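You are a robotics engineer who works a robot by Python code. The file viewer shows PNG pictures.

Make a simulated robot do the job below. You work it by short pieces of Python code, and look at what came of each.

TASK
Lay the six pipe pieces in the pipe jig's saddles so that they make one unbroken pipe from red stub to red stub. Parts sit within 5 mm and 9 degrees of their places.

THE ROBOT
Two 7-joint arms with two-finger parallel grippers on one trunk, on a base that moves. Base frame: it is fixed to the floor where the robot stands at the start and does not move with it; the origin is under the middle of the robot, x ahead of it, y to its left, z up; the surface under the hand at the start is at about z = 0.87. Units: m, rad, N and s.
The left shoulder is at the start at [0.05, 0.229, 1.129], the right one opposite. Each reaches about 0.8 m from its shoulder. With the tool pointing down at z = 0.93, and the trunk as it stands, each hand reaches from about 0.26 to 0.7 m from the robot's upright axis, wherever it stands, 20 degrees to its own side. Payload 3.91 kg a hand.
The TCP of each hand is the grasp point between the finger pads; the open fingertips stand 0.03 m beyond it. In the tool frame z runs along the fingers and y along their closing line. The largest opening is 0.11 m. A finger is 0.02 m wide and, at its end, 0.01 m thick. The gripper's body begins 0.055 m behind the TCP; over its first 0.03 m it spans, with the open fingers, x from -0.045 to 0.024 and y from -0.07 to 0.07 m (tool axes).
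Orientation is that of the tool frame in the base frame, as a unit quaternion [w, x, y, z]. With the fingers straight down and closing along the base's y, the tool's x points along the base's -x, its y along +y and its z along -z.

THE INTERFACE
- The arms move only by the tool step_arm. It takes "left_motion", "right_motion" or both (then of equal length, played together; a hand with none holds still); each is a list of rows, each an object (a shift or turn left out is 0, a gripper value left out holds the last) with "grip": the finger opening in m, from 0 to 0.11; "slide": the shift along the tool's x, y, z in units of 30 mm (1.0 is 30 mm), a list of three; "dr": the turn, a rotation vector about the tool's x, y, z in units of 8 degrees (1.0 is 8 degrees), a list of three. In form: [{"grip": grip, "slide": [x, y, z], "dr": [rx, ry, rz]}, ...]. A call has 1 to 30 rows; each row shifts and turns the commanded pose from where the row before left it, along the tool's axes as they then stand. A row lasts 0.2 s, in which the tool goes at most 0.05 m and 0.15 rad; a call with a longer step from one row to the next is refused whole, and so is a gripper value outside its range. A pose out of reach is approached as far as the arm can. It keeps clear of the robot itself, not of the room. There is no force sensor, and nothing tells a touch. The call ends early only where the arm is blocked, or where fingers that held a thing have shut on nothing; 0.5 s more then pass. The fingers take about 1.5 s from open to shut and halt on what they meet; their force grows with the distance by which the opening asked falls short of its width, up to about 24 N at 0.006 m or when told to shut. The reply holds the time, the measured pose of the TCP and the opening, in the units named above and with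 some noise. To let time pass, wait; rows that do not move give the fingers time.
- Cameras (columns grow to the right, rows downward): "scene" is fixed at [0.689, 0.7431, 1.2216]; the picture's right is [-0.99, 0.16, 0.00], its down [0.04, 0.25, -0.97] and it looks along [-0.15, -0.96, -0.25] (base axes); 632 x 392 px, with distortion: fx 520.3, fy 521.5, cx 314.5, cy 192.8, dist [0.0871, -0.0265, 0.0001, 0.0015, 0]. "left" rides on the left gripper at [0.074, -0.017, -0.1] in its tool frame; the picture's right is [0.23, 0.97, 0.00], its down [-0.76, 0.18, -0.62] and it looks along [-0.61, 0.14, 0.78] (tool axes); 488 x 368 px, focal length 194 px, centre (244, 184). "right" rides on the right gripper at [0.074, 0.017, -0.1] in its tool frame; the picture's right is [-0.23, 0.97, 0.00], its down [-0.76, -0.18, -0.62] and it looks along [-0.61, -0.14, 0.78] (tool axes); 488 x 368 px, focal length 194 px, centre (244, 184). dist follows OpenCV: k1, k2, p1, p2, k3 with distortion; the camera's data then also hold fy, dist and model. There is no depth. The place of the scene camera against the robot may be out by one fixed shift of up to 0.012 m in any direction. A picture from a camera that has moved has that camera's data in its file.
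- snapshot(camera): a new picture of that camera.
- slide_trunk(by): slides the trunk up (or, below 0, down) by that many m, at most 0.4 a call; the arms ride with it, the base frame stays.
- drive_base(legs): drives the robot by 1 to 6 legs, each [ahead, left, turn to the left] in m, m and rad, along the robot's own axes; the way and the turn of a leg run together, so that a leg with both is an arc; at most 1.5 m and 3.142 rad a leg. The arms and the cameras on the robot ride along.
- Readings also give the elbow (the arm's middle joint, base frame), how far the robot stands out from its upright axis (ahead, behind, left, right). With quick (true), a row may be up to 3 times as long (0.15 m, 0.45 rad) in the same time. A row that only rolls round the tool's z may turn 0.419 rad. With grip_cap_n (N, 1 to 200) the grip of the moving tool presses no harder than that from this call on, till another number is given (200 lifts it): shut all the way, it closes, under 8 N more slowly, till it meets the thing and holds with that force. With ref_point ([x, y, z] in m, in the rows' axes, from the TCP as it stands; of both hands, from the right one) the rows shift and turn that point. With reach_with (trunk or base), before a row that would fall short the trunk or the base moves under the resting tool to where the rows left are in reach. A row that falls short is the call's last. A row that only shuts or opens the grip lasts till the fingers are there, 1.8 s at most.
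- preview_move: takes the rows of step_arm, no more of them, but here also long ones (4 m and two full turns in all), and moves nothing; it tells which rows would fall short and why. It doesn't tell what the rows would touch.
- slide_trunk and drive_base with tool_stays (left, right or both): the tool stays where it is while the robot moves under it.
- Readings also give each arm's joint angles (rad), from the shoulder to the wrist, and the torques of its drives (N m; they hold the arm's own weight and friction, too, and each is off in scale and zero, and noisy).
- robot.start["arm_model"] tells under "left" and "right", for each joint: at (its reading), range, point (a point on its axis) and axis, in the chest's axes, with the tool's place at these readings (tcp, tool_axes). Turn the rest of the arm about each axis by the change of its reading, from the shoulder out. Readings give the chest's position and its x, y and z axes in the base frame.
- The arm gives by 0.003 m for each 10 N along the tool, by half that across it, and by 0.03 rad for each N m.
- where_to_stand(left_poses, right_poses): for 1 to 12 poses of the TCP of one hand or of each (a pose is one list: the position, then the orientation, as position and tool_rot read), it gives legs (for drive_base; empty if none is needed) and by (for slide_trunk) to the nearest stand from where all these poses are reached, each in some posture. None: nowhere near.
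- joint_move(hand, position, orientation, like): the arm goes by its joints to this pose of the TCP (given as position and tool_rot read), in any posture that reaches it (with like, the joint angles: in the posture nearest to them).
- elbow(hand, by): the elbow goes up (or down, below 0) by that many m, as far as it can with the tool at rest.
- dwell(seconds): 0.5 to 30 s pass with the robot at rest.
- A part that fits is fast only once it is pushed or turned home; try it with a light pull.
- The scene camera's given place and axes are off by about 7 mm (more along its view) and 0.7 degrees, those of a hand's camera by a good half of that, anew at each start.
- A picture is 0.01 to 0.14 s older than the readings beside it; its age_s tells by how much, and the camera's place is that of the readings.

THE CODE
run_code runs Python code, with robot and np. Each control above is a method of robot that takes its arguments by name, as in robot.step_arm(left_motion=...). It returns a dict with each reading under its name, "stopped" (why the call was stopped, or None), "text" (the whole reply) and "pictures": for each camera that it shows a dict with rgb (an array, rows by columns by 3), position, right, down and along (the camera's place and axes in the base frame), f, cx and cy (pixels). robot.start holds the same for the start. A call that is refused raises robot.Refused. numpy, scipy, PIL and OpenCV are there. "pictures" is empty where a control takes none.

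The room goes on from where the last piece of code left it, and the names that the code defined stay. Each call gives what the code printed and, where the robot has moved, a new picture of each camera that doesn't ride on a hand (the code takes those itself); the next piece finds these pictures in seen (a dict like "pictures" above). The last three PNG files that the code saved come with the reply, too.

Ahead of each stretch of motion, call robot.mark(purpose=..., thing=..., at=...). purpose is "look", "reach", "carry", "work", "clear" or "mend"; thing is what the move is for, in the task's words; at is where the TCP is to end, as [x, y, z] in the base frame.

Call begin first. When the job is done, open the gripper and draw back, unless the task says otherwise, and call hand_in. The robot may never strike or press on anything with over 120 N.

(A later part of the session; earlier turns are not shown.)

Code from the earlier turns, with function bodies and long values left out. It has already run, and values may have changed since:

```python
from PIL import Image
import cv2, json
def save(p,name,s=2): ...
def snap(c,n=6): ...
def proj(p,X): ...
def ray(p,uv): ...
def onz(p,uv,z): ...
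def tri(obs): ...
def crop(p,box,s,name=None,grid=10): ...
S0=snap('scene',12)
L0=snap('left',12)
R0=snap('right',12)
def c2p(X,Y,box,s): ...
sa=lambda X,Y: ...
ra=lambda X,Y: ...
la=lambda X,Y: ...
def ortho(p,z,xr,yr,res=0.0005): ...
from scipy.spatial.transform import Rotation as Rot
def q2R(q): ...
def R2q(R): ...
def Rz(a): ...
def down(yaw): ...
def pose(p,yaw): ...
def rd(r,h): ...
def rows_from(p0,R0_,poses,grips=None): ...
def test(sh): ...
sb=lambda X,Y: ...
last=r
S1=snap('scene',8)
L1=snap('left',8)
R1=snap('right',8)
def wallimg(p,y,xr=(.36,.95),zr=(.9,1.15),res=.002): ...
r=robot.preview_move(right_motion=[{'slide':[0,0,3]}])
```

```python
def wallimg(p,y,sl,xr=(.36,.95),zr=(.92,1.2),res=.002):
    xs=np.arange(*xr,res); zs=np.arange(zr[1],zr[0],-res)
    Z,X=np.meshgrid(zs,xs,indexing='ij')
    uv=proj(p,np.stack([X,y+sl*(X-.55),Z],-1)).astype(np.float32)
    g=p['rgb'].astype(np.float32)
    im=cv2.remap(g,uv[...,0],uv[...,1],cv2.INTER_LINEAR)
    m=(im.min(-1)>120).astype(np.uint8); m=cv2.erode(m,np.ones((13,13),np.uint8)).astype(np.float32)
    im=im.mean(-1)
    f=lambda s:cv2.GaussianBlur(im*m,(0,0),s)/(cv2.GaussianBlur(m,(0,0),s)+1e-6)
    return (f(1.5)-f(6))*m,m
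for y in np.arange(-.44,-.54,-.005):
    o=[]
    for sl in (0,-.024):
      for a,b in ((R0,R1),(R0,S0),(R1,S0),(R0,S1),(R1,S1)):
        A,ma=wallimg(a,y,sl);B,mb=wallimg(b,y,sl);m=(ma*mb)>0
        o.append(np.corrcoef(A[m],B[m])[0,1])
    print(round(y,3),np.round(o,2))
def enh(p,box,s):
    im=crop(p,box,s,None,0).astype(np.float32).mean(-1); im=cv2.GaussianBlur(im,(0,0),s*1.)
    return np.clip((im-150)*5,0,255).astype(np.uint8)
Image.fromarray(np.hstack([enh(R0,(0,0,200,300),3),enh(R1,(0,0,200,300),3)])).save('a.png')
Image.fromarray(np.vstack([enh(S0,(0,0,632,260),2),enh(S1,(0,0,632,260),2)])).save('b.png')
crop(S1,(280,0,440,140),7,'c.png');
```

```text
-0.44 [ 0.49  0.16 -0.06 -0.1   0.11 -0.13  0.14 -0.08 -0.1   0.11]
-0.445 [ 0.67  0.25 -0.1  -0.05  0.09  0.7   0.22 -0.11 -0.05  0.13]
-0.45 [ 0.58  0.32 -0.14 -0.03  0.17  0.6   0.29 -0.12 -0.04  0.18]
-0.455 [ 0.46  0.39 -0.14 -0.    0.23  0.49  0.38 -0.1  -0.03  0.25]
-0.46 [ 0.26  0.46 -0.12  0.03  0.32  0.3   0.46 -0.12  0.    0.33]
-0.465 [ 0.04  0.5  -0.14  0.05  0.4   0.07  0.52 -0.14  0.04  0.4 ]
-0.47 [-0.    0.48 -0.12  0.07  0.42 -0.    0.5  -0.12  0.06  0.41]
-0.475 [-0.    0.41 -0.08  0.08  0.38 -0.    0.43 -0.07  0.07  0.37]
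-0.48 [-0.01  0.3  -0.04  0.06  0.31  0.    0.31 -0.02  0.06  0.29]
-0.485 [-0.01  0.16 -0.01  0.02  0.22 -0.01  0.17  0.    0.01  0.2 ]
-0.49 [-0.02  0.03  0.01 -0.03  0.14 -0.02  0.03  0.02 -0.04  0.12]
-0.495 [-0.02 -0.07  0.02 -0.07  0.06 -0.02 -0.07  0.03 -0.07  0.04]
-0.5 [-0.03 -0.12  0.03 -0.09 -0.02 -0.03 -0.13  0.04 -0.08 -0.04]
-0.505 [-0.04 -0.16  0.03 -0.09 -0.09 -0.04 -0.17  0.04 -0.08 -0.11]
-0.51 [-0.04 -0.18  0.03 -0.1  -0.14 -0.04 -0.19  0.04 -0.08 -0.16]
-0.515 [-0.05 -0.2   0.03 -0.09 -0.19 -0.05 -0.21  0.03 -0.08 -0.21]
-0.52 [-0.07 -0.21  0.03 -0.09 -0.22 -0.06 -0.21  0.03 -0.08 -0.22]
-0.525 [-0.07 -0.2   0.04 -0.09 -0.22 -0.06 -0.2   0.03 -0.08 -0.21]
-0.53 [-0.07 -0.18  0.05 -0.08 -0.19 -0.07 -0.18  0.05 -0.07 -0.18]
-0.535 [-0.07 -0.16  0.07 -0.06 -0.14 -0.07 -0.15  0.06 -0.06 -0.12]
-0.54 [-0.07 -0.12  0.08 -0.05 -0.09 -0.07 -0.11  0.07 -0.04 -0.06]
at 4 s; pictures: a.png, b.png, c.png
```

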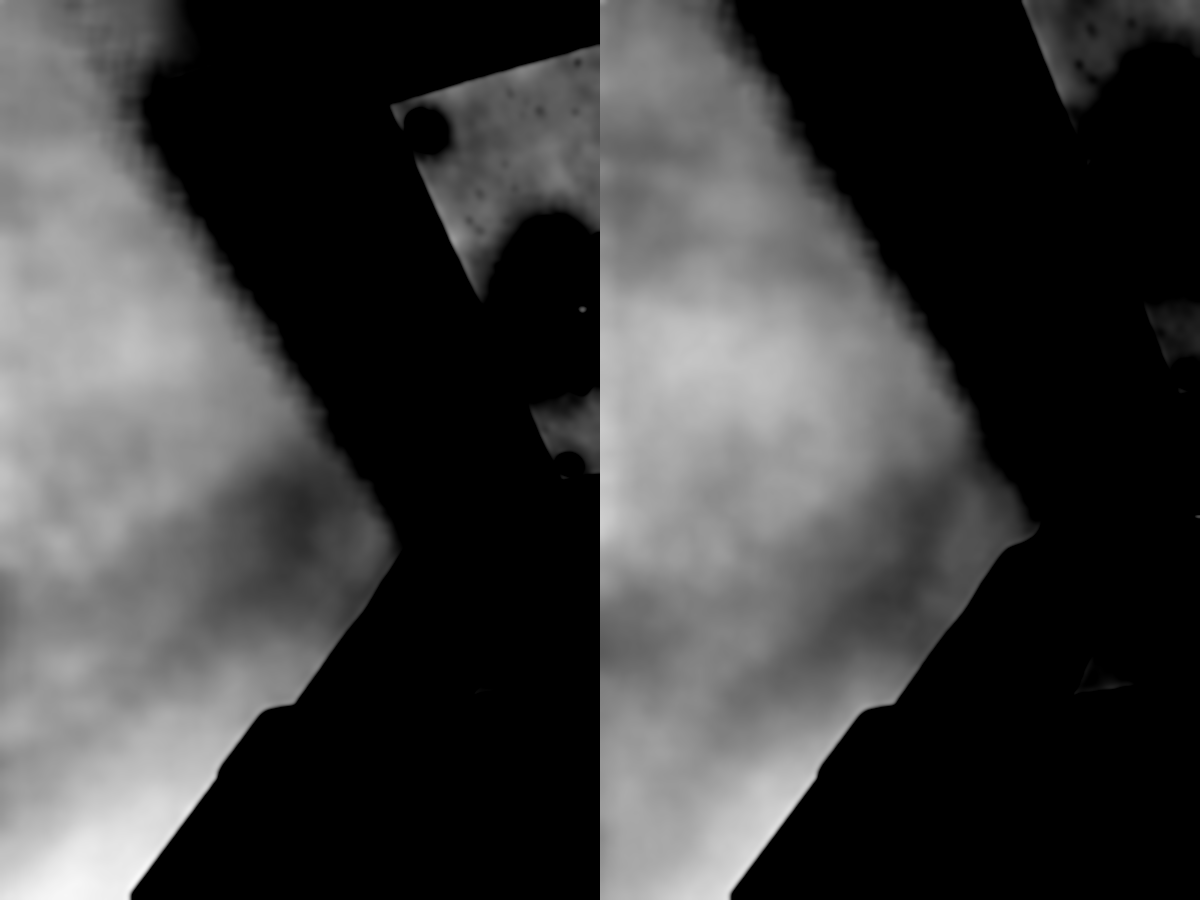

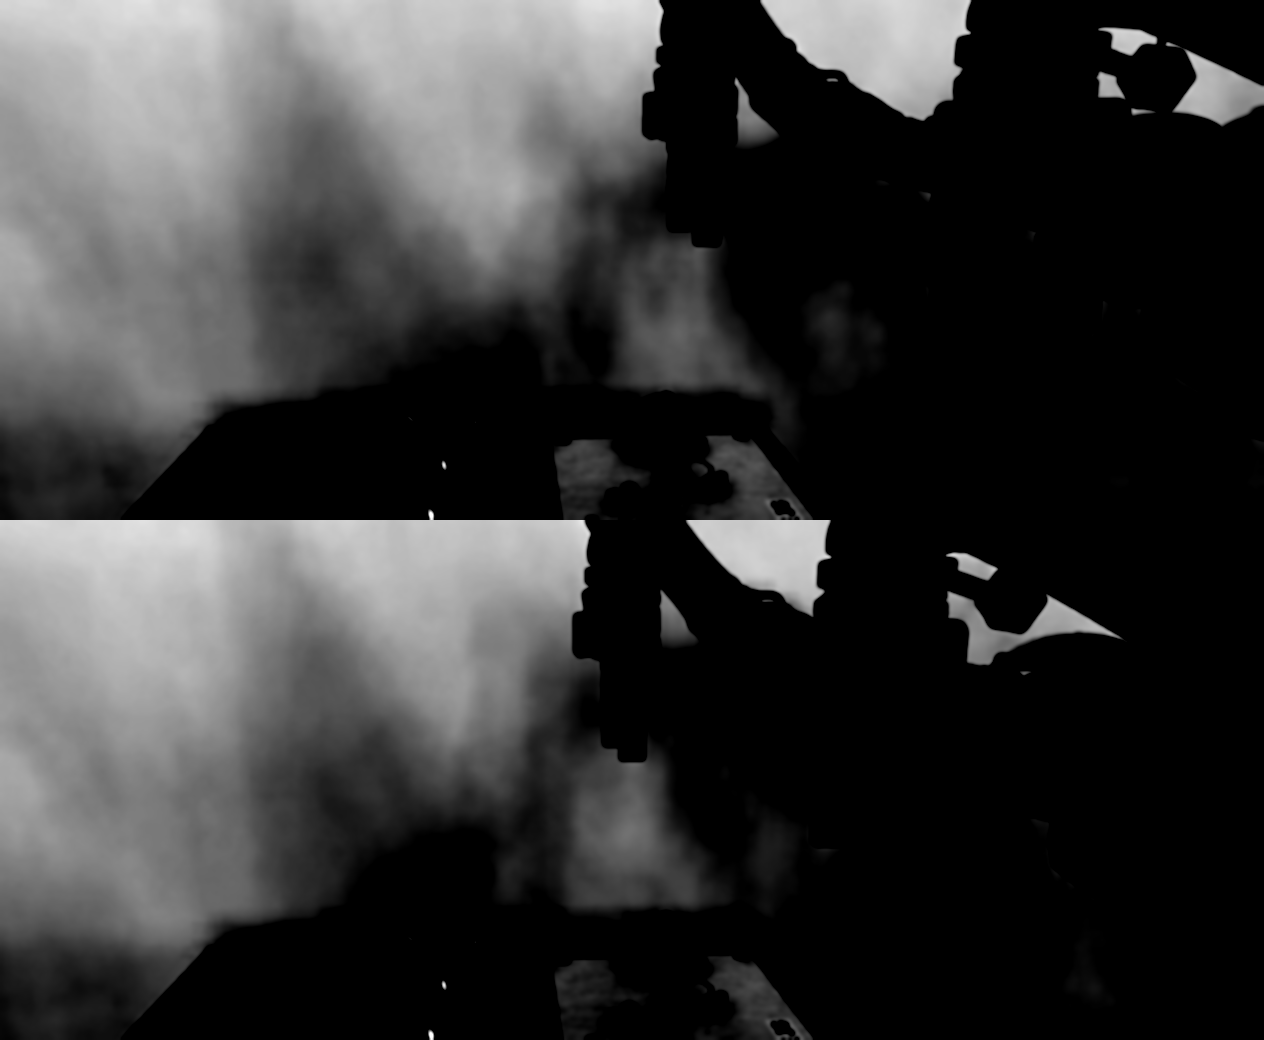

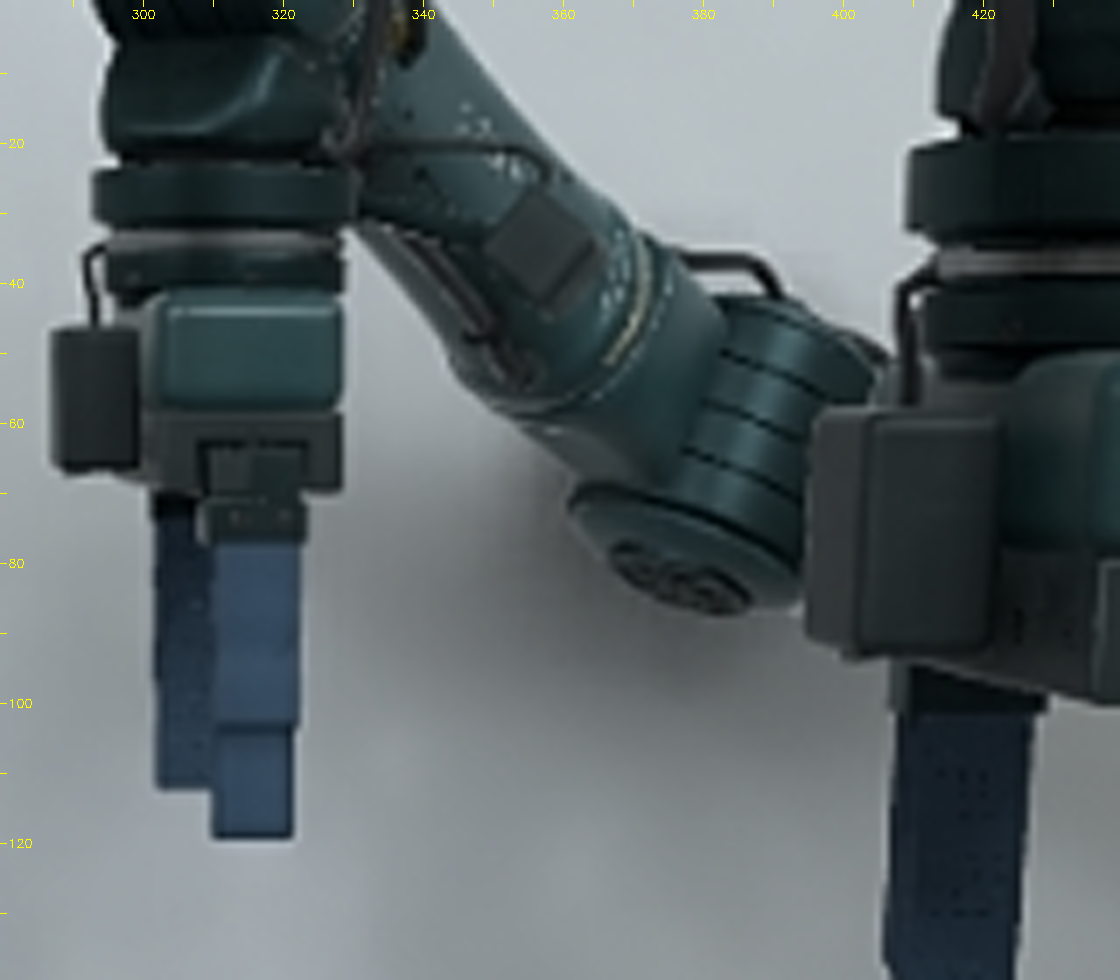

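```python
from scipy.optimize import least_squares
AM=robot.start['arm_model']
def fk(h,q):
    m=AM[h]; R=np.eye(3); t=np.zeros(3); pts=[];axs=[]
    for i in range(7):
        p=R@np.array(m['point'][i])+t; a=R@np.array(m['axis'][i]); a/=np.linalg.norm(a)
        pts.append(p);axs.append(a)
        Q=Rot.from_rotvec(a*(q[i]-m['at'][i])).as_matrix()
        R=Q@R; t=Q@(t-p)+p
    return R@np.array(m['tcp'])+t, R@np.array(m['tool_axes']).T, np.array(pts),np.array(axs)
def swivel(h,q):
    _,_,P_,_=fk(h,q); s,e,w=P_[1],P_[3],P_[5]
    u=(w-s)/np.linalg.norm(w-s); up=np.array([0,0,1.])-u*u[2]; up/=np.linalg.norm(up)
    out=np.cross(up,u)*(1 if h=='left' else -1)
    return np.degrees(np.arctan2((e-s)@up,(e-s)@out))
def ik(h,p,R,sw,q0):
    def f(q):
        a,B,_,_=fk(h,q); return np.r_[a-p,.2*Rot.from_matrix(B@R.T).as_rotvec(),.001*(swivel(h,q)-sw)]
    s=least_squares(f,q0); rg=np.array(AM[h]['range'])
    return s.x,np.linalg.norm(s.fun),np.minimum(s.x-rg[:,0],rg[:,1]-s.x)
print([swivel(h,AM[h]['at']) for h in AM])
for st in [(.14,0,1.129),(.14,0,1.20)]:
  st=np.array(st);print(st)
  for n,p,y in [('Apick',(.77,-.22,.91),-30),('P2',(.558,.085,.925),-46),('Hpick',(.70,-.11,.91),0),('P4',(.567,-.108,.925),66),('Bpick',(.715,-.39,.91),10),('Bup',(.715,-.39,1.0),10),('P6',(.458,-.24,.925),-91),('P6up',(.458,-.24,1.0),-91)]:
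    o=[]
    for sws in ([0,-20,-40,-60],[20,40,60,75]):
      q=np.array(AM['right']['at'])
      for sw in sws:
        q,e,mg=ik('right',np.array(p)-st,down(y),sw,q)
        o.append((sw,'%.3f'%(fk('right',q)[2][3][1]+st[1]),('' if e<1e-3 else 'far')+('' if mg.min()>0 else 'J%d'%(mg.argmin()+1))))
    print(n,' '.join('%d:%s%s'%x for x in sorted(o)))
```

```text
[np.float64(-12.32978411578099), np.float64(-11.103950154695818)]
[0.14  0.    1.129]
Apick -60:-0.272 -40:-0.298 -20:-0.314 0:-0.320 20:-0.314 40:-0.297 60:-0.272J3 75:-0.249J3
P2 -60:-0.142J6 -40:-0.179 -20:-0.203 0:-0.210 20:-0.200 40:-0.174 60:-0.136 75:-0.101
Hpick -60:-0.246J6 -40:-0.287 -20:-0.313 0:-0.321 20:-0.311 40:-0.284 60:-0.243J3 75:-0.206J3
P4 -60:-0.279J7 -40:-0.338J7 -20:-0.375J7 0:-0.388J7 20:-0.374J7 40:-0.334J7 60:-0.275J7 75:-0.221J7
Bpick -60:-0.373J7 -40:-0.408J7 -20:-0.430J7 0:-0.439J7 20:-0.432J7 40:-0.410J7 60:-0.377J7 75:-0.346J3
Bup -60:-0.377J7 -40:-0.410J7 -20:-0.430J7 0:-0.436J7 20:-0.427J7 40:-0.404J7 60:-0.370J7 75:-0.339J3
P6 -60:-0.372J6 -40:-0.445J6 -20:-0.492 0:-0.509 20:-0.493 40:-0.445J3 60:-0.373J3 75:-0.307J3
P6up -60:-0.373J6 -40:-0.445J6 -20:-0.492 0:-0.508 20:-0.490 40:-0.442J3 60:-0.369J3 75:-0.303J3
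[0.14 0.   1.2 ]
Apick -60:-0.266 -40:-0.288 -20:-0.302 0:-0.307 20:-0.302 40:-0.288 60:-0.266J3 75:-0.246J3
P2 -60:-0.155J6 -40:-0.187 -20:-0.205 0:-0.206 20:-0.191 40:-0.161 60:-0.120 75:-0.084J2
Hpick -60:-0.247 -40:-0.284 -20:-0.307 0:-0.314 20:-0.303 40:-0.276 60:-0.236J3 75:-0.200J3
P4 -60:-0.288J7 -40:-0.343J7 -20:-0.376J7 0:-0.384J7 20:-0.366J7 40:-0.324J7 60:-0.263J7 75:-0.209J7
Bpick -60:-0.365J7 -40:-0.398J7 -20:-0.421J7 0:-0.430J7 20:-0.425J7 40:-0.407J7 60:-0.376J7 75:-0.348J7
Bup -60:-0.375J7 -40:-0.409J7 -20:-0.431J7 0:-0.439J7 20:-0.432J7 40:-0.410J7 60:-0.376J7 75:-0.345J3
P6 -60:-0.368J6 -40:-0.440J6 -20:-0.488 0:-0.506 20:-0.491J3 40:-0.445J3 60:-0.373J3 75:-0.308J3
P6up -60:-0.372J6 -40:-0.445J6 -20:-0.493 0:-0.509 20:-0.493 40:-0.445J3 60:-0.372J3 75:-0.306J3
at 4 s; pictures: none, as the robot has not moved
```

```python
VIEWS=[dict(cam='left',p=L0,r=robot.start),dict(cam='right',p=R0,r=robot.start),dict(cam='left',p=L1,r=last),dict(cam='right',p=R1,r=last)]
SV=[(S0,robot.start),(S1,last)]
robot.mark(purpose='reach',thing='short straight pipe piece',at=[0.56,0.216,1.124])
r=robot.drive_base(legs=[[0.087,0.028,0]]); last=r
print(r['text'])
S2=snap('scene',8);L2=snap('left',8);R2=snap('right',8)
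VIEWS+=[dict(cam='left',p=L2,r=last),dict(cam='right',p=R2,r=last)];SV.append((S2,last))
for p in (L2,R2): print({k:v for k,v in p.items() if k!='rgb'})
crop(L2,(0,0,488,250),3,'a.png');crop(R2,(0,0,488,280),3,'b.png');
```

```text
t: 5.6
left_position: [0.5592, 0.217, 1.1245]
left_tool_rot: [0.0, -0.001, 1.0, 0.001]
left_opening: 0.1099
left_joint angles: [1.784, 0.852, -1.236, 1.812, 1.848, -2.011, 1.047]
left_joint torques: [12.29, -1.0, 4.12, -1.43, -0.02, -0.06, 0.03]
left_elbow: [0.4089, 0.4412, 1.1829]
right_position: [0.6418, -0.2056, 1.1403]
right_tool_rot: [0.0, -0.001, 1.0, 0.0]
right_opening: 0.1101
right_joint angles: [1.822, 0.611, -1.299, 1.415, -1.415, 2.011, -2.272]
right_joint torques: [15.82, -0.19, 5.41, -0.72, 0.1, 0.07, 0.06]
right_elbow: [0.4516, -0.4013, 1.2006]
trunk travel left (down, up): [-0.349, 0.154]
robot x, y, heading: [0.1456, -0.0102, 0.004]
stands out: [0.543, 0.295, 0.519, 0.461]
chest position: [0.1466, -0.0106, 1.1295]
chest axes: [[1.0, 0.0019, -0.0003], [-0.0019, 1.0, 0.0], [0.0003, 0.0, 1.0]]
{'position': array([0.487 , 0.2006, 1.2232]), 'right': array([-2.291e-01,  9.734e-01,  4.000e-04]), 'down': array([0.7616, 0.179 , 0.6229]), 'along': array([ 0.6062,  0.1429, -0.7823]), 'f': 194.4, 'cx': 244.0, 'cy': 184.0, 'age_s': 0.025}
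{'position': array([ 0.5683, -0.1896,  1.2413]), 'right': array([2.263e-01, 9.740e-01, 2.000e-04]), 'down': array([ 0.7612, -0.1769,  0.6239]), 'along': array([ 0.6078, -0.1411, -0.7815]), 'f': 194.4, 'cx': 244.0, 'cy': 184.0, 'age_s': 0.03}
at 6 s; pictures: scene, a.png, b.png
```

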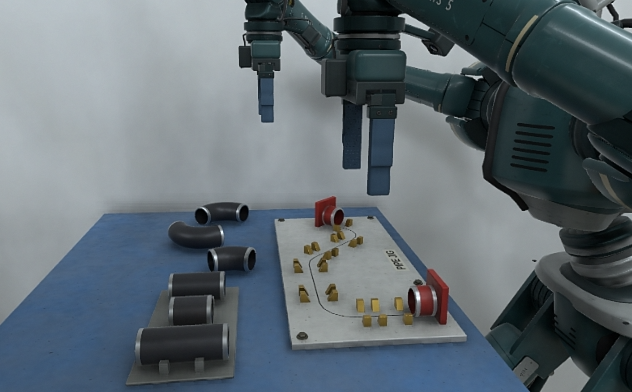

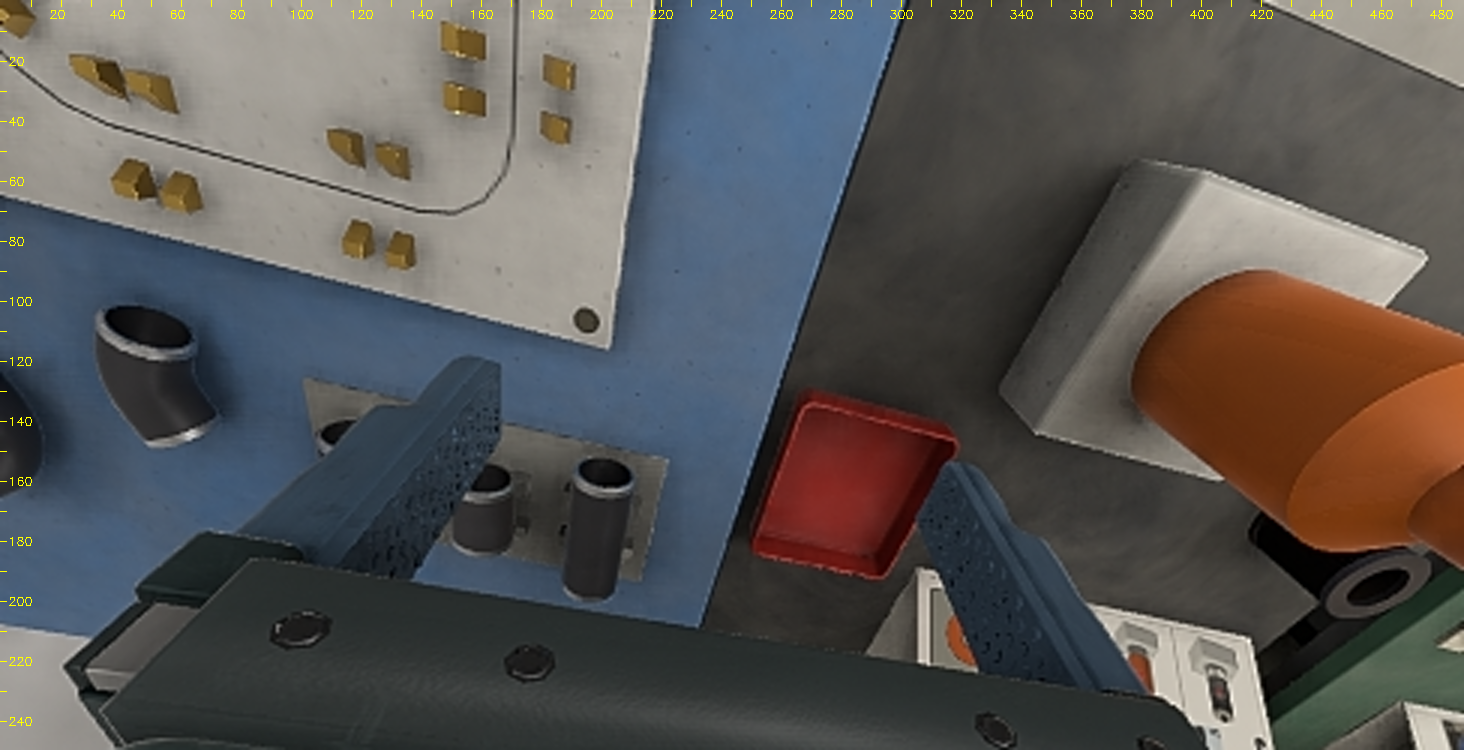

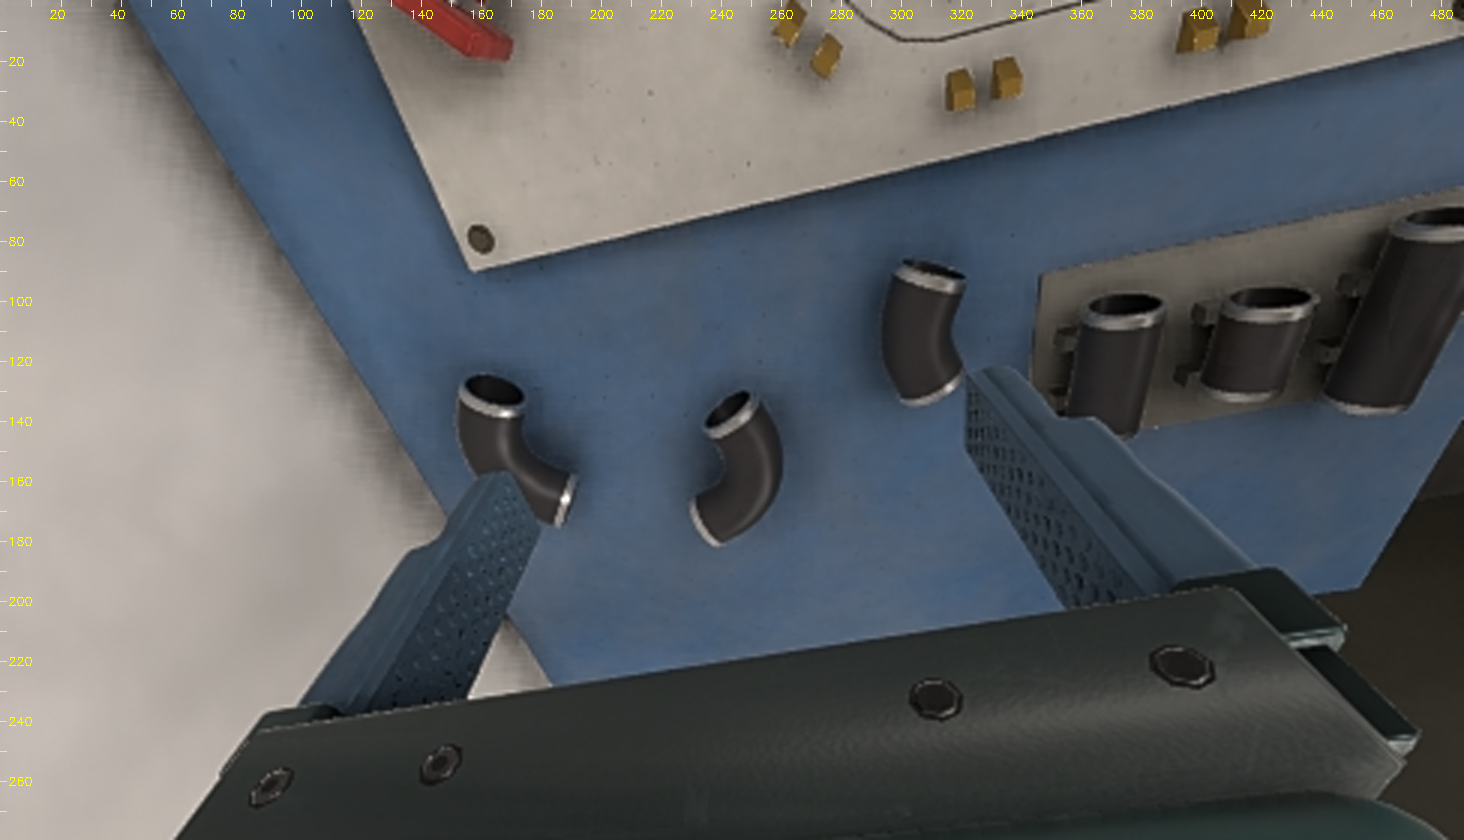

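```python
src=r'''
import numpy as np, cv2
from scipy.spatial.transform import Rotation as Rot
from scipy.spatial import ConvexHull
PV={};PR={}
def par(n,v,s,force=False):
    if force or n not in PV: PV[n]=float(v);PR[n]=(float(v),float(s))
class Rec(dict):
    def __init__(s,d): s.d=d; s.u=[]
    def __getitem__(s,k):
        if k not in s.u: s.u.append(k)
        return s.d[k]
def vec(P,n): return np.array([P[n+'x'],P[n+'y'],P[n+'z']])
def par3(n,v,s,force=False):
    s=np.ones(3)*s
    for i,a in enumerate('xyz'): par(n+a,v[i],s[i],force)
def rv(v): return cv2.Rodrigues(np.asarray(v,float))[0]
def rz(a): c,s=np.cos(a),np.sin(a); return np.array([[c,-s,0],[s,c,0],[0,0,1.]])
def toolpose(P,v): return v['tp']+vec(P,v['id']+'t'), rv(vec(P,v['id']+'r'))@v['tR']
def camof(P,v):
    p=dict(v['p']);c=v['cam']
    if c=='scene':
        pos=p['position']+vec(P,'scenet'); M=rv(vec(P,'scener'))@CAMR[c]
    else:
        t,R=toolpose(P,v); pos=t+R@(CAMT[c]+vec(P,c+'t')); M=R@rv(vec(P,c+'r'))@CAMR[c]
    p.update(position=pos,right=M[:,0],down=M[:,1],along=M[:,2],cx=p['cx']+P[c+'cx'],cy=p['cy']+P[c+'cy'],f=p['f']*(1+P[c+'f']))
    if 'fy' in p: p['fy']=p['fy']*(1+P[c+'f'])
    return p
CAMR={};CAMT={}
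# ---- jig
def joints(P):
    p=np.array([P['jx'],P['jy'],P['zp']]);a=P['ja'];J=[(p,a)]
    for k in ('S',-90,'L',-45,'M',90):
        if isinstance(k,str): p=p+rz(a)@[P['p'+k],0,0]
        else:
            T=P['T%d'%k]; p=p+rz(a)@[T,0,0]; a=a+np.radians(k); p=p+rz(a)@[T,0,0]
        J.append((p,a))
    return J
def box(x0,x1,y0,y1,z0,z1): return np.array([[x,y,z] for x in(x0,x1) for y in (y0,y1) for z in (z0,z1)])
def plate(P): return box(P['px0'],P['px1'],P['py0'],P['py1'],P['zt']-P['zp'],0)@rz(P['ja']).T+[P['jx'],P['jy'],P['zp']]
def saddle(j,d,side):
    def f(P):
        p,a=joints(P)[j]
        V=np.array([[d*P['hs']+x*P['sw'],side*y,z] for x in(-1,1) for y,z in((P['s0'],0),(P['s2'],0),(P['s2'],P['sh']),(P['s1'],P['sh']))])
        return V@rz(a).T+p
    return f
def stubframe(P,j):
    p,a=joints(P)[j]; a=a+(np.pi if j==0 else 0); return p,rz(a)
def flange(j):
    def f(P):
        p,R=stubframe(P,j); return box(P['f0'],P['f1'],-P['fw'],P['fw'],0,P['fh'])@R.T+p
    return f
def stub(j):
    def f(P,u):
        p,R=stubframe(P,j); s=P['g0']+(u+1)/2*(P['f0']-P['g0'])
        C=np.stack([s,0*s,0*s+P['hc']],-1)@R.T+p
        return C,np.tile(R[:,0],(len(u),1)),R[:,2]
    return f
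def local(P,k,u):
    # piece frame: origin mid-arc, x tangent, +y to the hollow side
    if k in 'SML':
        s=u*P['l'+k]/2; return np.stack([s,0*s,0*s],-1),np.stack([1+0*s,0*s,0*s],-1)
    g='H' if k=='H' else 'A'
    R,t=P['R'+g],P['t'+g]; h=np.pi/8 if k=='H' else np.pi/4
    s=u*(R*h+t); a=np.clip(s/R,-h,h); e=s-a*R
    T=np.stack([np.cos(a),np.sin(a),0*a],-1)
    return np.stack([R*np.sin(a),R*(1-np.cos(a)),0*a],-1)+T*e[:,None],T
def piecepose(P,st,v=None):
    p=vec(P,st); R=rz(P[st+'a'])@rv([P[st+'roll'],P[st+'pit'],0])
    if st[1]=='h' and v is not None:
        t,Q=toolpose(P,v); Q=Q@np.diag([-1.,1,-1]); p=t+Q@p; R=Q@R
    return p,R
def piece(st,v=None):
    def f(P,u):
        p,R=piecepose(P,st,v); C,T=local(P,st[0],u); return C@R.T+p,T@R.T,R[:,2]
    return f
def newpiece(st,p,a,sp=.01,sa=.2,stilt=1e-3,force=False):
    par3(st,p,sp,force);par(st+'a',np.radians(a),sa,force);par(st+'roll',0,stilt if st[0] in 'ABH' else 1e-5,force);par(st+'pit',0,stilt,force)
def finger(v,side,big=False):
    def f(P):
        t,R=toolpose(P,v); o=v['open']/2
        if big: V=np.vstack([box(-.0115,.0115,side*(o-.0015),side*(o+.012),.03,.0315),box(-.0115,.0115,side*(o-.0015),side*(o+.022),-.05,.009)])
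        else: V=box(-.01,.01,side*o,side*(o+.01),.005,.03)
        return V@R.T+t
    return f
def hit_convex(V,c,X,eps=3e-4):
    E=ConvexHull(V).equations; n,d=E[:,:3],E[:,3]+eps
    a=n@c+d; b=(X-c)@n.T
    with np.errstate(all='ignore'): t=-a/b
    t0=np.where(b<0,t,0).max(1).clip(0); t1=np.where(b>0,t,1).min(1).clip(None,1)
    return t0<t1
def tube_hulls(f,P,straight,rad):
    u=np.linspace(-1,1,2 if straight else 9); C,T,Z=f(P,u); N=np.cross(Z,T); th=np.arange(20)*np.pi/10
    ring=C[:,None]+rad*(np.cos(th)[None,:,None]*N[:,None]+np.sin(th)[None,:,None]*Z)
    return [np.vstack([ring[i],ring[i+1]]) for i in range(len(u)-1)]
LUM=np.array([.33,.4,.27])
def el_convex(f,P,cam,w,name,step=3.,wt=1):
    V=f(P); c=cam['position']; H=ConvexHull(V,qhull_options='Qt'); fr=(H.equations[:,:3]@c+H.equations[:,3])>0
    I=[];Jx=[];S=[];cen=V.mean(0)
    for a in np.where(fr)[0]:
        for k,b in enumerate(H.neighbors[a]):
            if not fr[b]:
                i,j=[x for m,x in enumerate(H.simplices[a]) if m!=k]
                di,dj=V[i]-c,V[j]-c
                L=np.arccos(np.clip(di@dj/np.linalg.norm(di)/np.linalg.norm(dj),-1,1))*cam['f']*1.2
                if L<3: continue
                n=int(min(40,max(1,(L-2)//step))); s=(np.arange(n)+1)/(n+1)
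                I+=[i]*n;Jx+=[j]*n;S+=list(s)
    if not I: return None
    S=np.array(S)[:,None]
    def g(P): V=f(P); return V[I]*(1-S)+V[Jx]*S
    X=g(P); return dict(g=g,X=X,T=V[Jx]-V[I],O=X-cen,w=w,kind='edge',name=name,wt=wt)
def el_tube(f,P,cam,name,red=False):
    c=cam['position'];out=[]
    def mk(u,ds,rad,th,T,O,w,nm,kind='edge'):
        def g(P):
            C,T_,Z=f(P,u); N=np.cross(Z,T_)
            return C+T_*(ds*P['wc'])+P[rad]*(np.cos(th)[:,None]*N+np.sin(th)[:,None]*Z)
        if len(u): out.append(dict(g=g,X=g(P),T=T,O=O,w=w,kind=kind,name=name+nm,wt=1))
    u=np.linspace(-.75,.75,12) if not red else np.linspace(-.4,.4,4); C,T,Z=f(P,u); N=np.cross(Z,T); d=c-C
    dn=(d*N).sum(1);dz=d@Z; a0=np.arctan2(dz,dn); da=np.arccos(np.clip(P['r']/np.hypot(dn,dz),-1,1))
    for sg in(-1,1):
        th=a0+sg*da; mk(u,0,'r',th,T,np.cos(th)[:,None]*N+np.sin(th)[:,None]*Z,np.array([0,.5,.5]),'sil','edge')
    for e in ((-1,) if red else (-1,1)):
        th=np.arange(32)*np.pi/16; u=np.full(len(th),float(e)); C,T,Z=f(P,u);N=np.cross(Z,T)
        Rr=np.cos(th)[:,None]*N+np.sin(th)[:,None]*Z; Tt=np.cross(T,Rr)
        d=c-(C+P['rc']*Rr); d/=np.linalg.norm(d,axis=1,keepdims=True)
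        fr=(d*Rr).sum(1); fe=e*(d*T).sum(1)
        m=fr>.25
        mk(u[m],-e,'rc',th[m],Tt[m],e*T[m],LUM,'col')
        m=(fr>.25)&(fe<-.03)
        mk(u[m],0,'rc',th[m],Tt[m],e*T[m],None,'end','abs')
        m=(fe>.15)&(fr>.2)
        mk(u[m],0,'ri',th[m],Tt[m],Rr[m],LUM,'in')
        m=(fe>.25)&(fr<-.2)
        mk(u[m],0,'ri2',th[m],Tt[m],Rr[m],LUM,'in2')
    return out
def elements(P,v):
    cam=camof(P,v);c=cam['position'];E=[];occ=[]
    E.append(el_convex(plate,P,cam,np.array([-1,0,.6]),'plate',6))
    for j in range(7):
        for d in(-1,1):
            if (j,d) in((0,-1),(6,1)): continue
            for s in(-1,1):
                f=saddle(j,d,s); occ.append(f(P)); E.append(el_convex(f,P,cam,np.array([0,0,1.]),'sad'))
    for j in(0,6):
        f=flange(j); occ.append(f(P)); E.append(el_convex(f,P,cam,np.array([-.3,.5,.5]),'fl',5))
        E+=el_tube(stub(j),P,cam,'stub',True); occ+=tube_hulls(stub(j),P,True,P['r'])
    for j in(0,2,4):
        s=np.linspace(0,1,12)[:,None]
        def g(P,j=j,s=s): J=joints(P); return J[j][0]*(1-s)+J[j+1][0]*s+[0,0,.0002]
        a=joints(P)[j][1]; E.append(dict(g=g,X=g(P),T=np.tile(rz(a)[:,0],(12,1)),O=np.tile(rz(a)[:,1],(12,1)),w=LUM,kind='ridge',name='line',wt=1.5))
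    for st in v['pieces']:
        hv=v
        if v['cam']=='scene' and st[1]=='h': hv=[x for x in v['hands'] if x['cam']==HOLD[st[0]]][0]
        f=piece(st,hv); E+=el_tube(f,P,cam,st); occ+=tube_hulls(f,P,st[0] in 'SML',P['r'])
    if v['cam']!='scene':
        for s in(-1,1): occ.append(finger(v,s,True)(P))
        t,R=toolpose(P,v); occ.append(box(-.045,.027,-.072,.072,-.085,-.054)@R.T+t)
        for s in(-1,1): occ.append(box(-.015,.015,s*(v['open']/2-.002),s*(v['open']/2+.026),-.07,-.043)@R.T+t)
    else:
        for hv in v.get('hands',[]):
            for s in(-1,1):
                if v.get('fing'):
                    f=finger(hv,s); e=el_convex(f,P,cam,LUM,'fing',2)
                    E.append(e); occ.append(f(P))
                    t,R=toolpose(P,hv); occ.append(box(-.012,.012,s*(hv['open']/2-.002),s*(hv['open']/2+.022),-.06,.009)@R.T+t)
                else: occ.append(finger(hv,s,True)(P))
            t,R=toolpose(P,hv); occ.append(box(-.05,.04,-.075,.075,-.25,-.05)@R.T+t); occ.append(box(.03,.1,-.04,.04,-.14,-.08)@R.T+t)
    E=[e for e in E if e is not None]
    X=np.vstack([e['X'] for e in E]); dd=X-c; Xs=X-.0012*dd/np.linalg.norm(dd,axis=1,keepdims=True)
    uv=proj(cam,X); h,w=cam['rgb'].shape[:2]
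    ok=(dd@cam['along']>.02)&(uv[:,0]>3)&(uv[:,0]<w-4)&(uv[:,1]>3)&(uv[:,1]<h-4)
    for V in occ:
        i=np.where(ok)[0]; ok[i[hit_convex(V,c,Xs[i],1e-4)]]=False
    k=0
    for e in E: n=len(e['X']); e['ok']=ok[k:k+n]; k+=n
    return cam,[e for e in E if e['ok'].any()]
def search(cam,img,e,rng):
    m=e['ok'];X=e['X'][m]; uv=proj(cam,X)
    un=lambda a:a/(np.linalg.norm(a,axis=1,keepdims=True)+1e-12)
    t=un(proj(cam,X+1e-4*un(e['T'][m]))-uv); n=np.stack([-t[:,1],t[:,0]],-1)
    o=proj(cam,X+1e-4*un(e['O'][m]))-uv; n*=np.where((o*n).sum(1)<0,-1,1)[:,None]
    s=np.arange(-rng-1.25,rng+1.26,.25); pr=0
    for k in(-.7,0,.7):
        q=(uv[:,None]+n[:,None]*s[None,:,None]+k*t[:,None]).astype(np.float32)
        pr=pr+cv2.remap(img,q[...,0],q[...,1],cv2.INTER_CUBIC,borderMode=cv2.BORDER_REPLICATE)/3
    if e['kind']=='ridge': l=pr@e['w']; sc=(l[:,:-8]+l[:,8:])/2-l[:,4:-4]
    elif e['kind']=='abs': sc=np.linalg.norm(pr[:,6:-2]-pr[:,2:-6],axis=-1)/1.7
    else: sc=(pr[:,6:-2]-pr[:,2:-6])@e['w']
    s=s[4:-4]; pk=(sc[:,1:-1]>=sc[:,:-2])&(sc[:,1:-1]>sc[:,2:])
    ws=np.where(pk,sc[:,1:-1],0)*np.exp(-.5*(s[1:-1]/rng)**2); i=ws.argmax(1)+1; r=np.arange(len(i))
    a,b,c=sc[r,i-1],sc[r,i],sc[r,i+1]; off=s[i]+.25*np.clip(.5*(a-c)/(a-2*b+c-1e-9),-1,1)
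    good=(ws.max(1)>4)
    return uv,n,off,good,b
def fit(views,rngs=(3,2,1.5,1.5),free=None,verb=True):
    for rng in rngs:
        names=[n for n in PV if free is None or free(n)];ix={n:i for i,n in enumerate(names)}
        A=np.diag([1/PR[n][1]**2 for n in names]); b=np.array([(PR[n][0]-PV[n])/PR[n][1]**2 for n in names]); allr=[]
        for v in views:
            if 'img' not in v: v['img']=cv2.GaussianBlur(v['p']['rgb'].astype(np.float32),(0,0),.5)
            cam,E=elements(PV,v); rc=Rec(PV); camof(rc,v); cp=[n for n in rc.u if n in ix]; cams={}
            for n in cp: Q=dict(PV);Q[n]+=1e-5; cams[n]=camof(Q,v)
            v['res']={}
            for e in E+extra_elements(PV,v,cam):
                uv,n_,off,good,st=search(cam,v['img'],e,rng)
                if not good.any(): continue
                rc=Rec(PV); e['g'](rc); ep=[n for n in rc.u if n in ix]; ns=list(dict.fromkeys(cp+ep))
                v['res'].setdefault(e['name'],[]).extend(off[good]); allr+=list(off[good])
                if not ns: continue
                J=np.zeros((len(uv),len(ns)));X=e['X'][e['ok']]
                for k,n in enumerate(ns):
                    X1=X
                    if n in ep: o=PV[n];PV[n]=o+1e-5; X1=e['g'](PV)[e['ok']];PV[n]=o
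                    J[:,k]=((proj(cams.get(n,cam),X1)-uv)*n_).sum(1)/1e-5
                w=good*e['wt']*np.clip(st/20,0.1,1)/(1+(off/(rng*.3))**2)/.5**2
                I=[ix[n] for n in ns]; A[np.ix_(I,I)]+=J.T@(J*w[:,None]); b[I]+=J.T@(w*off)
        for f,s in CONS.values():
            rc=Rec(PV); r0=f(rc); ns=[n for n in rc.u if n in ix]; J=[]
            for n in ns: Q=dict(PV);Q[n]+=1e-5;J.append((f(Q)-r0)/1e-5)
            if ns: J=np.array(J)/s; I=[ix[n] for n in ns]; A[np.ix_(I,I)]+=np.outer(J,J); b[I]-=J*r0/s
        dx=np.linalg.solve(A,b)
        for n,d in zip(names,dx): PV[n]+=d
        if verb: print('rng',rng,'n',len(allr),'med',np.round(np.median(np.abs(allr)),3))
    SD.update(dict(zip(names,np.sqrt(np.diag(np.linalg.inv(A))))))
SD={};CONS={};HOLD=dict(S='left',L='left',M='left',A='right',H='right',B='right')
def extra_elements(P,v,cam): return []
def show(v,bx,s,name=None,rng=1.5):
    im=crop(v['p'],bx,s,None); cam,E=elements(PV,v)
    for e in E+extra_elements(PV,v,cam):
        for u in proj(cam,e['X'][e['ok']]):
            cv2.circle(im,(int((u[0]-bx[0]+.5)*s),int((u[1]-bx[1]+.5)*s)),1,(0,255,0),-1)
    if name: Image.fromarray(im).save(name)
    return im
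def pp(*pre):
    print('  '.join('%s=%.4f(%.4f)'%(n,PV[n],SD.get(n,0)) for n in PV if any(n.startswith(p) for p in pre)))
'''
exec(src)
def orth(M): u,s,vt=np.linalg.svd(M); return u@vt
MM=lambda p:np.stack([p['right'],p['down'],p['along']],1)
CAMR['scene']=orth(MM(S0))
for c in('left','right'):
    CAMR[c]=orth(sum(rd(v['r'],c)[1].T@MM(v['p']) for v in VIEWS if v['cam']==c)); CAMT[c]=np.array([.0736,-.017 if c=='left' else .017,-.0998])
    par3(c+'t',[0,0,0],.003);par3(c+'r',[0,0,0],.006)
par3('scenet',[0,0,0],.01);par3('scener',[0,0,0],.01)
for c in CAMR: par(c+'cx',-.25,.4);par(c+'cy',-.25,.4);par(c+'f',0,.002)
def prep(v,i,pieces):
    c=v['cam'];v['id']='v%d_'%i; t,R=rd(v['r'],c); R2_=MM(v['p'])@CAMR[c].T; R=orth(R+R2_); t2=v['p']['position']-R@CAMT[c]
    v.update(tp=(t+t2)/2,tR=R,open=v['r'][c+'_opening'],pieces=list(pieces)); par3(v['id']+'t',[0,0,0],.0004);par3(v['id']+'r',[0,0,0],.0008)
NOW=['S0','M0','L0','A0','B0','H0']
for i,v in enumerate(VIEWS): prep(v,i,NOW)
SVS=[dict(cam='scene',p=SV[i][0],pieces=list(NOW),hands=VIEWS[2*i:2*i+2],fing=True) for i in range(3)]
for n,v,s in [('jx',.455,.02),('jy',.101,.02),('ja',-.024,.05),('zp',.876,.02),('zt',.868,.02),('pS',.057,.01),('pL',.107,.01),('pM',.082,.01),('T-90',.063,.01),('T90',.063,.01),('T-45',.034,.01),
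 ('px0',-.058,.02),('px1',.165,.02),('py0',-.45,.02),('py1',.058,.02),('hs',.011,.003),('sw',.005,.002),('s0',.013,.003),('s1',.022,.003),('s2',.027,.003),('sh',.015,.003),
 ('f0',.031,.005),('f1',.04,.005),('fw',.033,.005),('fh',.056,.005),('g0',.001,.003),('hc',.026,.005),('r',.021,.002),('rc',.022,.002),('ri',.019,.002),('ri2',.019,.002),('wc',.005,.002),
 ('lS',.055,.005),('lM',.08,.005),('lL',.105,.005),('RA',.05,.005),('tA',.012,.005),('RH',.05,.005),('tH',.012,.005)]: par(n,v,s)
# first: plate corners by hand
q3=lambda X,Y:c2p(X,Y,(0,0),3)
obs=[(SVS[0],1,sa(682,171)),(SVS[0],5,sa(75,187)),(SVS[0],7,sa(180,936)),(SVS[0],3,sa(1227,884)),(VIEWS[1],1,ra(33,137)),(VIEWS[1],5,ra(265,645)),(VIEWS[1],7,ra(1307,455)),
(VIEWS[0],7,q3(578,530)),(VIEWS[0],3,q3(616,197)),(VIEWS[2],3,q3(711,75)),(VIEWS[2],7,q3(637,476)),(VIEWS[3],5,q3(577,399)),(VIEWS[4],7,q3(608,349)),(VIEWS[5],5,q3(472,271))]
fo=[(SVS[0],0,.06,c2p(1098,866,(310,20),5)),(SVS[0],0,-.06,c2p(820,737,(310,20),5)),(SVS[0],1,.06,c2p(216,510,(310,20),5)),(SVS[0],1,-.06,c2p(150,473,(310,20),5))]
ns=[c+k+a for c in CAMR for k in 'tr' for a in 'xyz']+['ja','zp','px0','px1','py0','py1']
def f(x):
    Q=dict(PV);Q.update(zip(ns,x)); V=plate(Q)
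    return np.r_[np.concatenate([(proj(camof(Q,v),V[i])-uv)/.5 for v,i,uv in obs]+[(proj(camof(Q,v),VIEWS[i]['tp']+VIEWS[i]['tR']@[0,y,.03])-uv)/.7 for v,i,y,uv in fo]),[(Q[n]-PR[n][0])/PR[n][1] for n in ns]]
s=least_squares(f,[PV[n] for n in ns],x_scale=.001); PV.update(zip(ns,s.x)); print(np.round(s.fun,1)); pp('left','right','scene','ja','zp','px','py')
Image.fromarray(ortho(camof(PV,VIEWS[5]),PV['zp']+.014,(.55,.9),(-.5,.25))).save('a.png')
show(VIEWS[1],(120,0,488,230),4,'b.png');
```

```text
[-0.8  0.1  0.3  0.2 -0.1 -0.2  0.7 -0.   0.4  0.3  1.   0.1 -0.3  0.1
 -0.1  0.9  0.3 -0.9  0.   0.6  0.4 -0.1 -0.2 -0.3 -0.6  0.1 -1.  -0.3
 -0.4  0.   0.2  0.2 -0.1 -0.  -0.1 -0.4 -0.1 -0.2 -0.   0.3  0.8  1.3
 -0.7  0.3 -0.8 -0.1 -1.2  0.1 -0.7 -0.8  1.1  0.9 -0.1  0.2 -0.  -0.3
  0.2  0.4 -0.4  0. ]
lefttx=-0.0022(0.0000)  leftty=0.0008(0.0000)  lefttz=-0.0024(0.0000)  leftrx=-0.0005(0.0000)  leftry=-0.0073(0.0000)  leftrz=0.0007(0.0000)  righttx=-0.0022(0.0000)  rightty=-0.0025(0.0000)  righttz=0.0033(0.0000)  rightrx=0.0053(0.0000)  rightry=-0.0009(0.0000)  rightrz=0.0014(0.0000)  scenetx=-0.0007(0.0000)  scenety=-0.0023(0.0000)  scenetz=-0.0003(0.0000)  scenerx=0.0034(0.0000)  scenery=0.0079(0.0000)  scenerz=0.0135(0.0000)  scenecx=-0.2500(0.0000)  scenecy=-0.2500(0.0000)  scenef=0.0000(0.0000)  leftcx=-0.2500(0.0000)  leftcy=-0.2500(0.0000)  leftf=0.0000(0.0000)  rightcx=-0.2500(0.0000)  rightcy=-0.2500(0.0000)  rightf=0.0000(0.0000)  ja=-0.0257(0.0000)  zp=0.8705(0.0000)  px0=-0.0535(0.0000)  px1=0.1739(0.0000)  py0=-0.4578(0.0000)  py1=0.0583(0.0000)
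Traceback (most recent call last):
  File "code13", line 269, in <module>
    show(VIEWS[1],(120,0,488,230),4,'b.png');
    ~~~~^^^^^^^^^^^^^^^^^^^^^^^^^^^^^^^^^^^^
KeyError: 'S0x'
at 6 s; pictures: a.png
```

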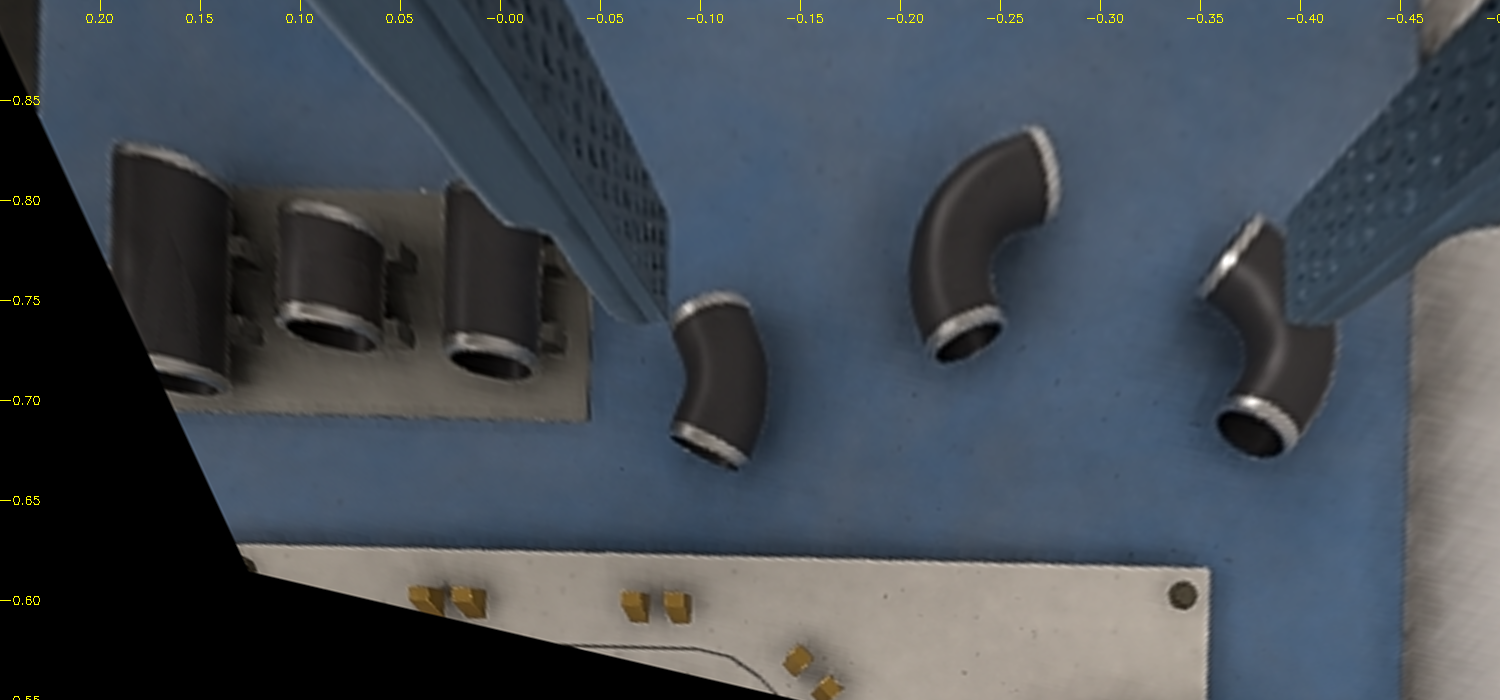

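```python
par('zt',.8625,.01,True)
cs=camof(PV,SVS[0])
for n,a,b in [('L',(125,930),(672,897)),('S',(327,718),(588,706)),('M',(322,570),(655,558))]:
    print(n,np.round(onz(cs,sb(*a),.893),3),np.round(onz(cs,sb(*b),.893),3))
newpiece('L0',(.76,.155,.893),-1.5);newpiece('S0',(.757,.079,.893),-1.5);newpiece('M0',(.756,.001,.893),-1.5)
newpiece('A0',(.780,-.230,.8845),148);newpiece('B0',(.729,-.396,.8845),8);newpiece('H0',(.710,-.113,.8845),0)
PV['jx']+=.002;PV['px0']-=.002;PV['px1']-=.002
fit(VIEWS+SVS,(4,3,2,2,1.5,1.5))
pp('left','right','scene');pp('j','z','p','T','h','s0','s1','s2','sh','sw','f','g','rc','ri2','wc','lS','lM','lL','R','t');print(PV['r'],PV['ri']);
for k in NOW: print(k,vec(PV,k).round(4),np.degrees(PV[k+'a']).round(1))
show(VIEWS[3],(120,0,488,230),4,'a.png');show(SVS[0],(115,188,482,392),4,'b.png');show(VIEWS[4],(0,0,260,220),5,'c.png');
```

```text
L [0.813 0.173 0.893] [0.71  0.177 0.893]
S [0.786 0.092 0.893] [0.73  0.094 0.893]
M [0.796 0.014 0.893] [0.717 0.019 0.893]
rng 4 n 4752 med 1.15
rng 3 n 4599 med 0.44
rng 2 n 4620 med 0.258
rng 2 n 4788 med 0.2
rng 1.5 n 4853 med 0.168
rng 1.5 n 4927 med 0.15
lefttx=-0.0028(0.0008)  leftty=0.0011(0.0011)  lefttz=-0.0019(0.0008)  leftrx=-0.0036(0.0014)  leftry=-0.0040(0.0020)  leftrz=-0.0009(0.0011)  righttx=-0.0040(0.0008)  rightty=-0.0010(0.0014)  righttz=0.0020(0.0007)  rightrx=0.0072(0.0011)  rightry=0.0030(0.0018)  rightrz=0.0022(0.0011)  scenetx=0.0020(0.0009)  scenety=0.0034(0.0012)  scenetz=0.0020(0.0005)  scenerx=0.0056(0.0009)  scenery=0.0081(0.0007)  scenerz=0.0121(0.0011)  scenecx=-0.1891(0.3725)  scenecy=-0.3101(0.3943)  scenef=-0.0009(0.0014)  leftcx=-0.7185(0.2913)  leftcy=-0.5619(0.3333)  leftf=0.0014(0.0018)  rightcx=-0.1320(0.2852)  rightcy=-0.1176(0.3242)  rightf=-0.0001(0.0017)
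jx=0.4586(0.0004)  jy=0.1026(0.0010)  ja=-0.0263(0.0009)  zp=0.8689(0.0006)  zt=0.8604(0.0006)  pS=0.0565(0.0002)  pL=0.1071(0.0003)  pM=0.0812(0.0003)  T-90=0.0665(0.0002)  T90=0.0627(0.0004)  T-45=0.0386(0.0001)  px0=-0.0573(0.0002)  px1=0.1716(0.0004)  py0=-0.4605(0.0009)  py1=0.0598(0.0002)  hs=0.0108(0.0001)  sw=0.0048(0.0000)  s0=0.0132(0.0001)  s1=0.0210(0.0002)  s2=0.0279(0.0001)  sh=0.0138(0.0001)  f0=0.0316(0.0002)  f1=0.0405(0.0002)  fw=0.0312(0.0002)  fh=0.0546(0.0003)  g0=0.0016(0.0001)  hc=0.0214(0.0002)  rc=0.0209(0.0001)  ri2=0.0188(0.0001)  wc=0.0054(0.0001)  lS=0.0538(0.0002)  lM=0.0793(0.0003)  lL=0.1039(0.0003)  RA=0.0480(0.0007)  tA=0.0169(0.0007)  RH=0.0488(0.0026)  tH=0.0168(0.0011)
0.020263935209437124 0.017010762495881578
S0 [0.7609 0.0847 0.8832] -1.4
M0 [0.7579 0.0013 0.8868] -4.1
L0 [0.7628 0.165  0.8842] -1.4
A0 [ 0.7847 -0.2287  0.8794] 156.0
B0 [ 0.735  -0.3968  0.8795] 8.4
H0 [ 0.7098 -0.1121  0.8797] -1.3
at 6 s; pictures: a.png, b.png, c.png
```

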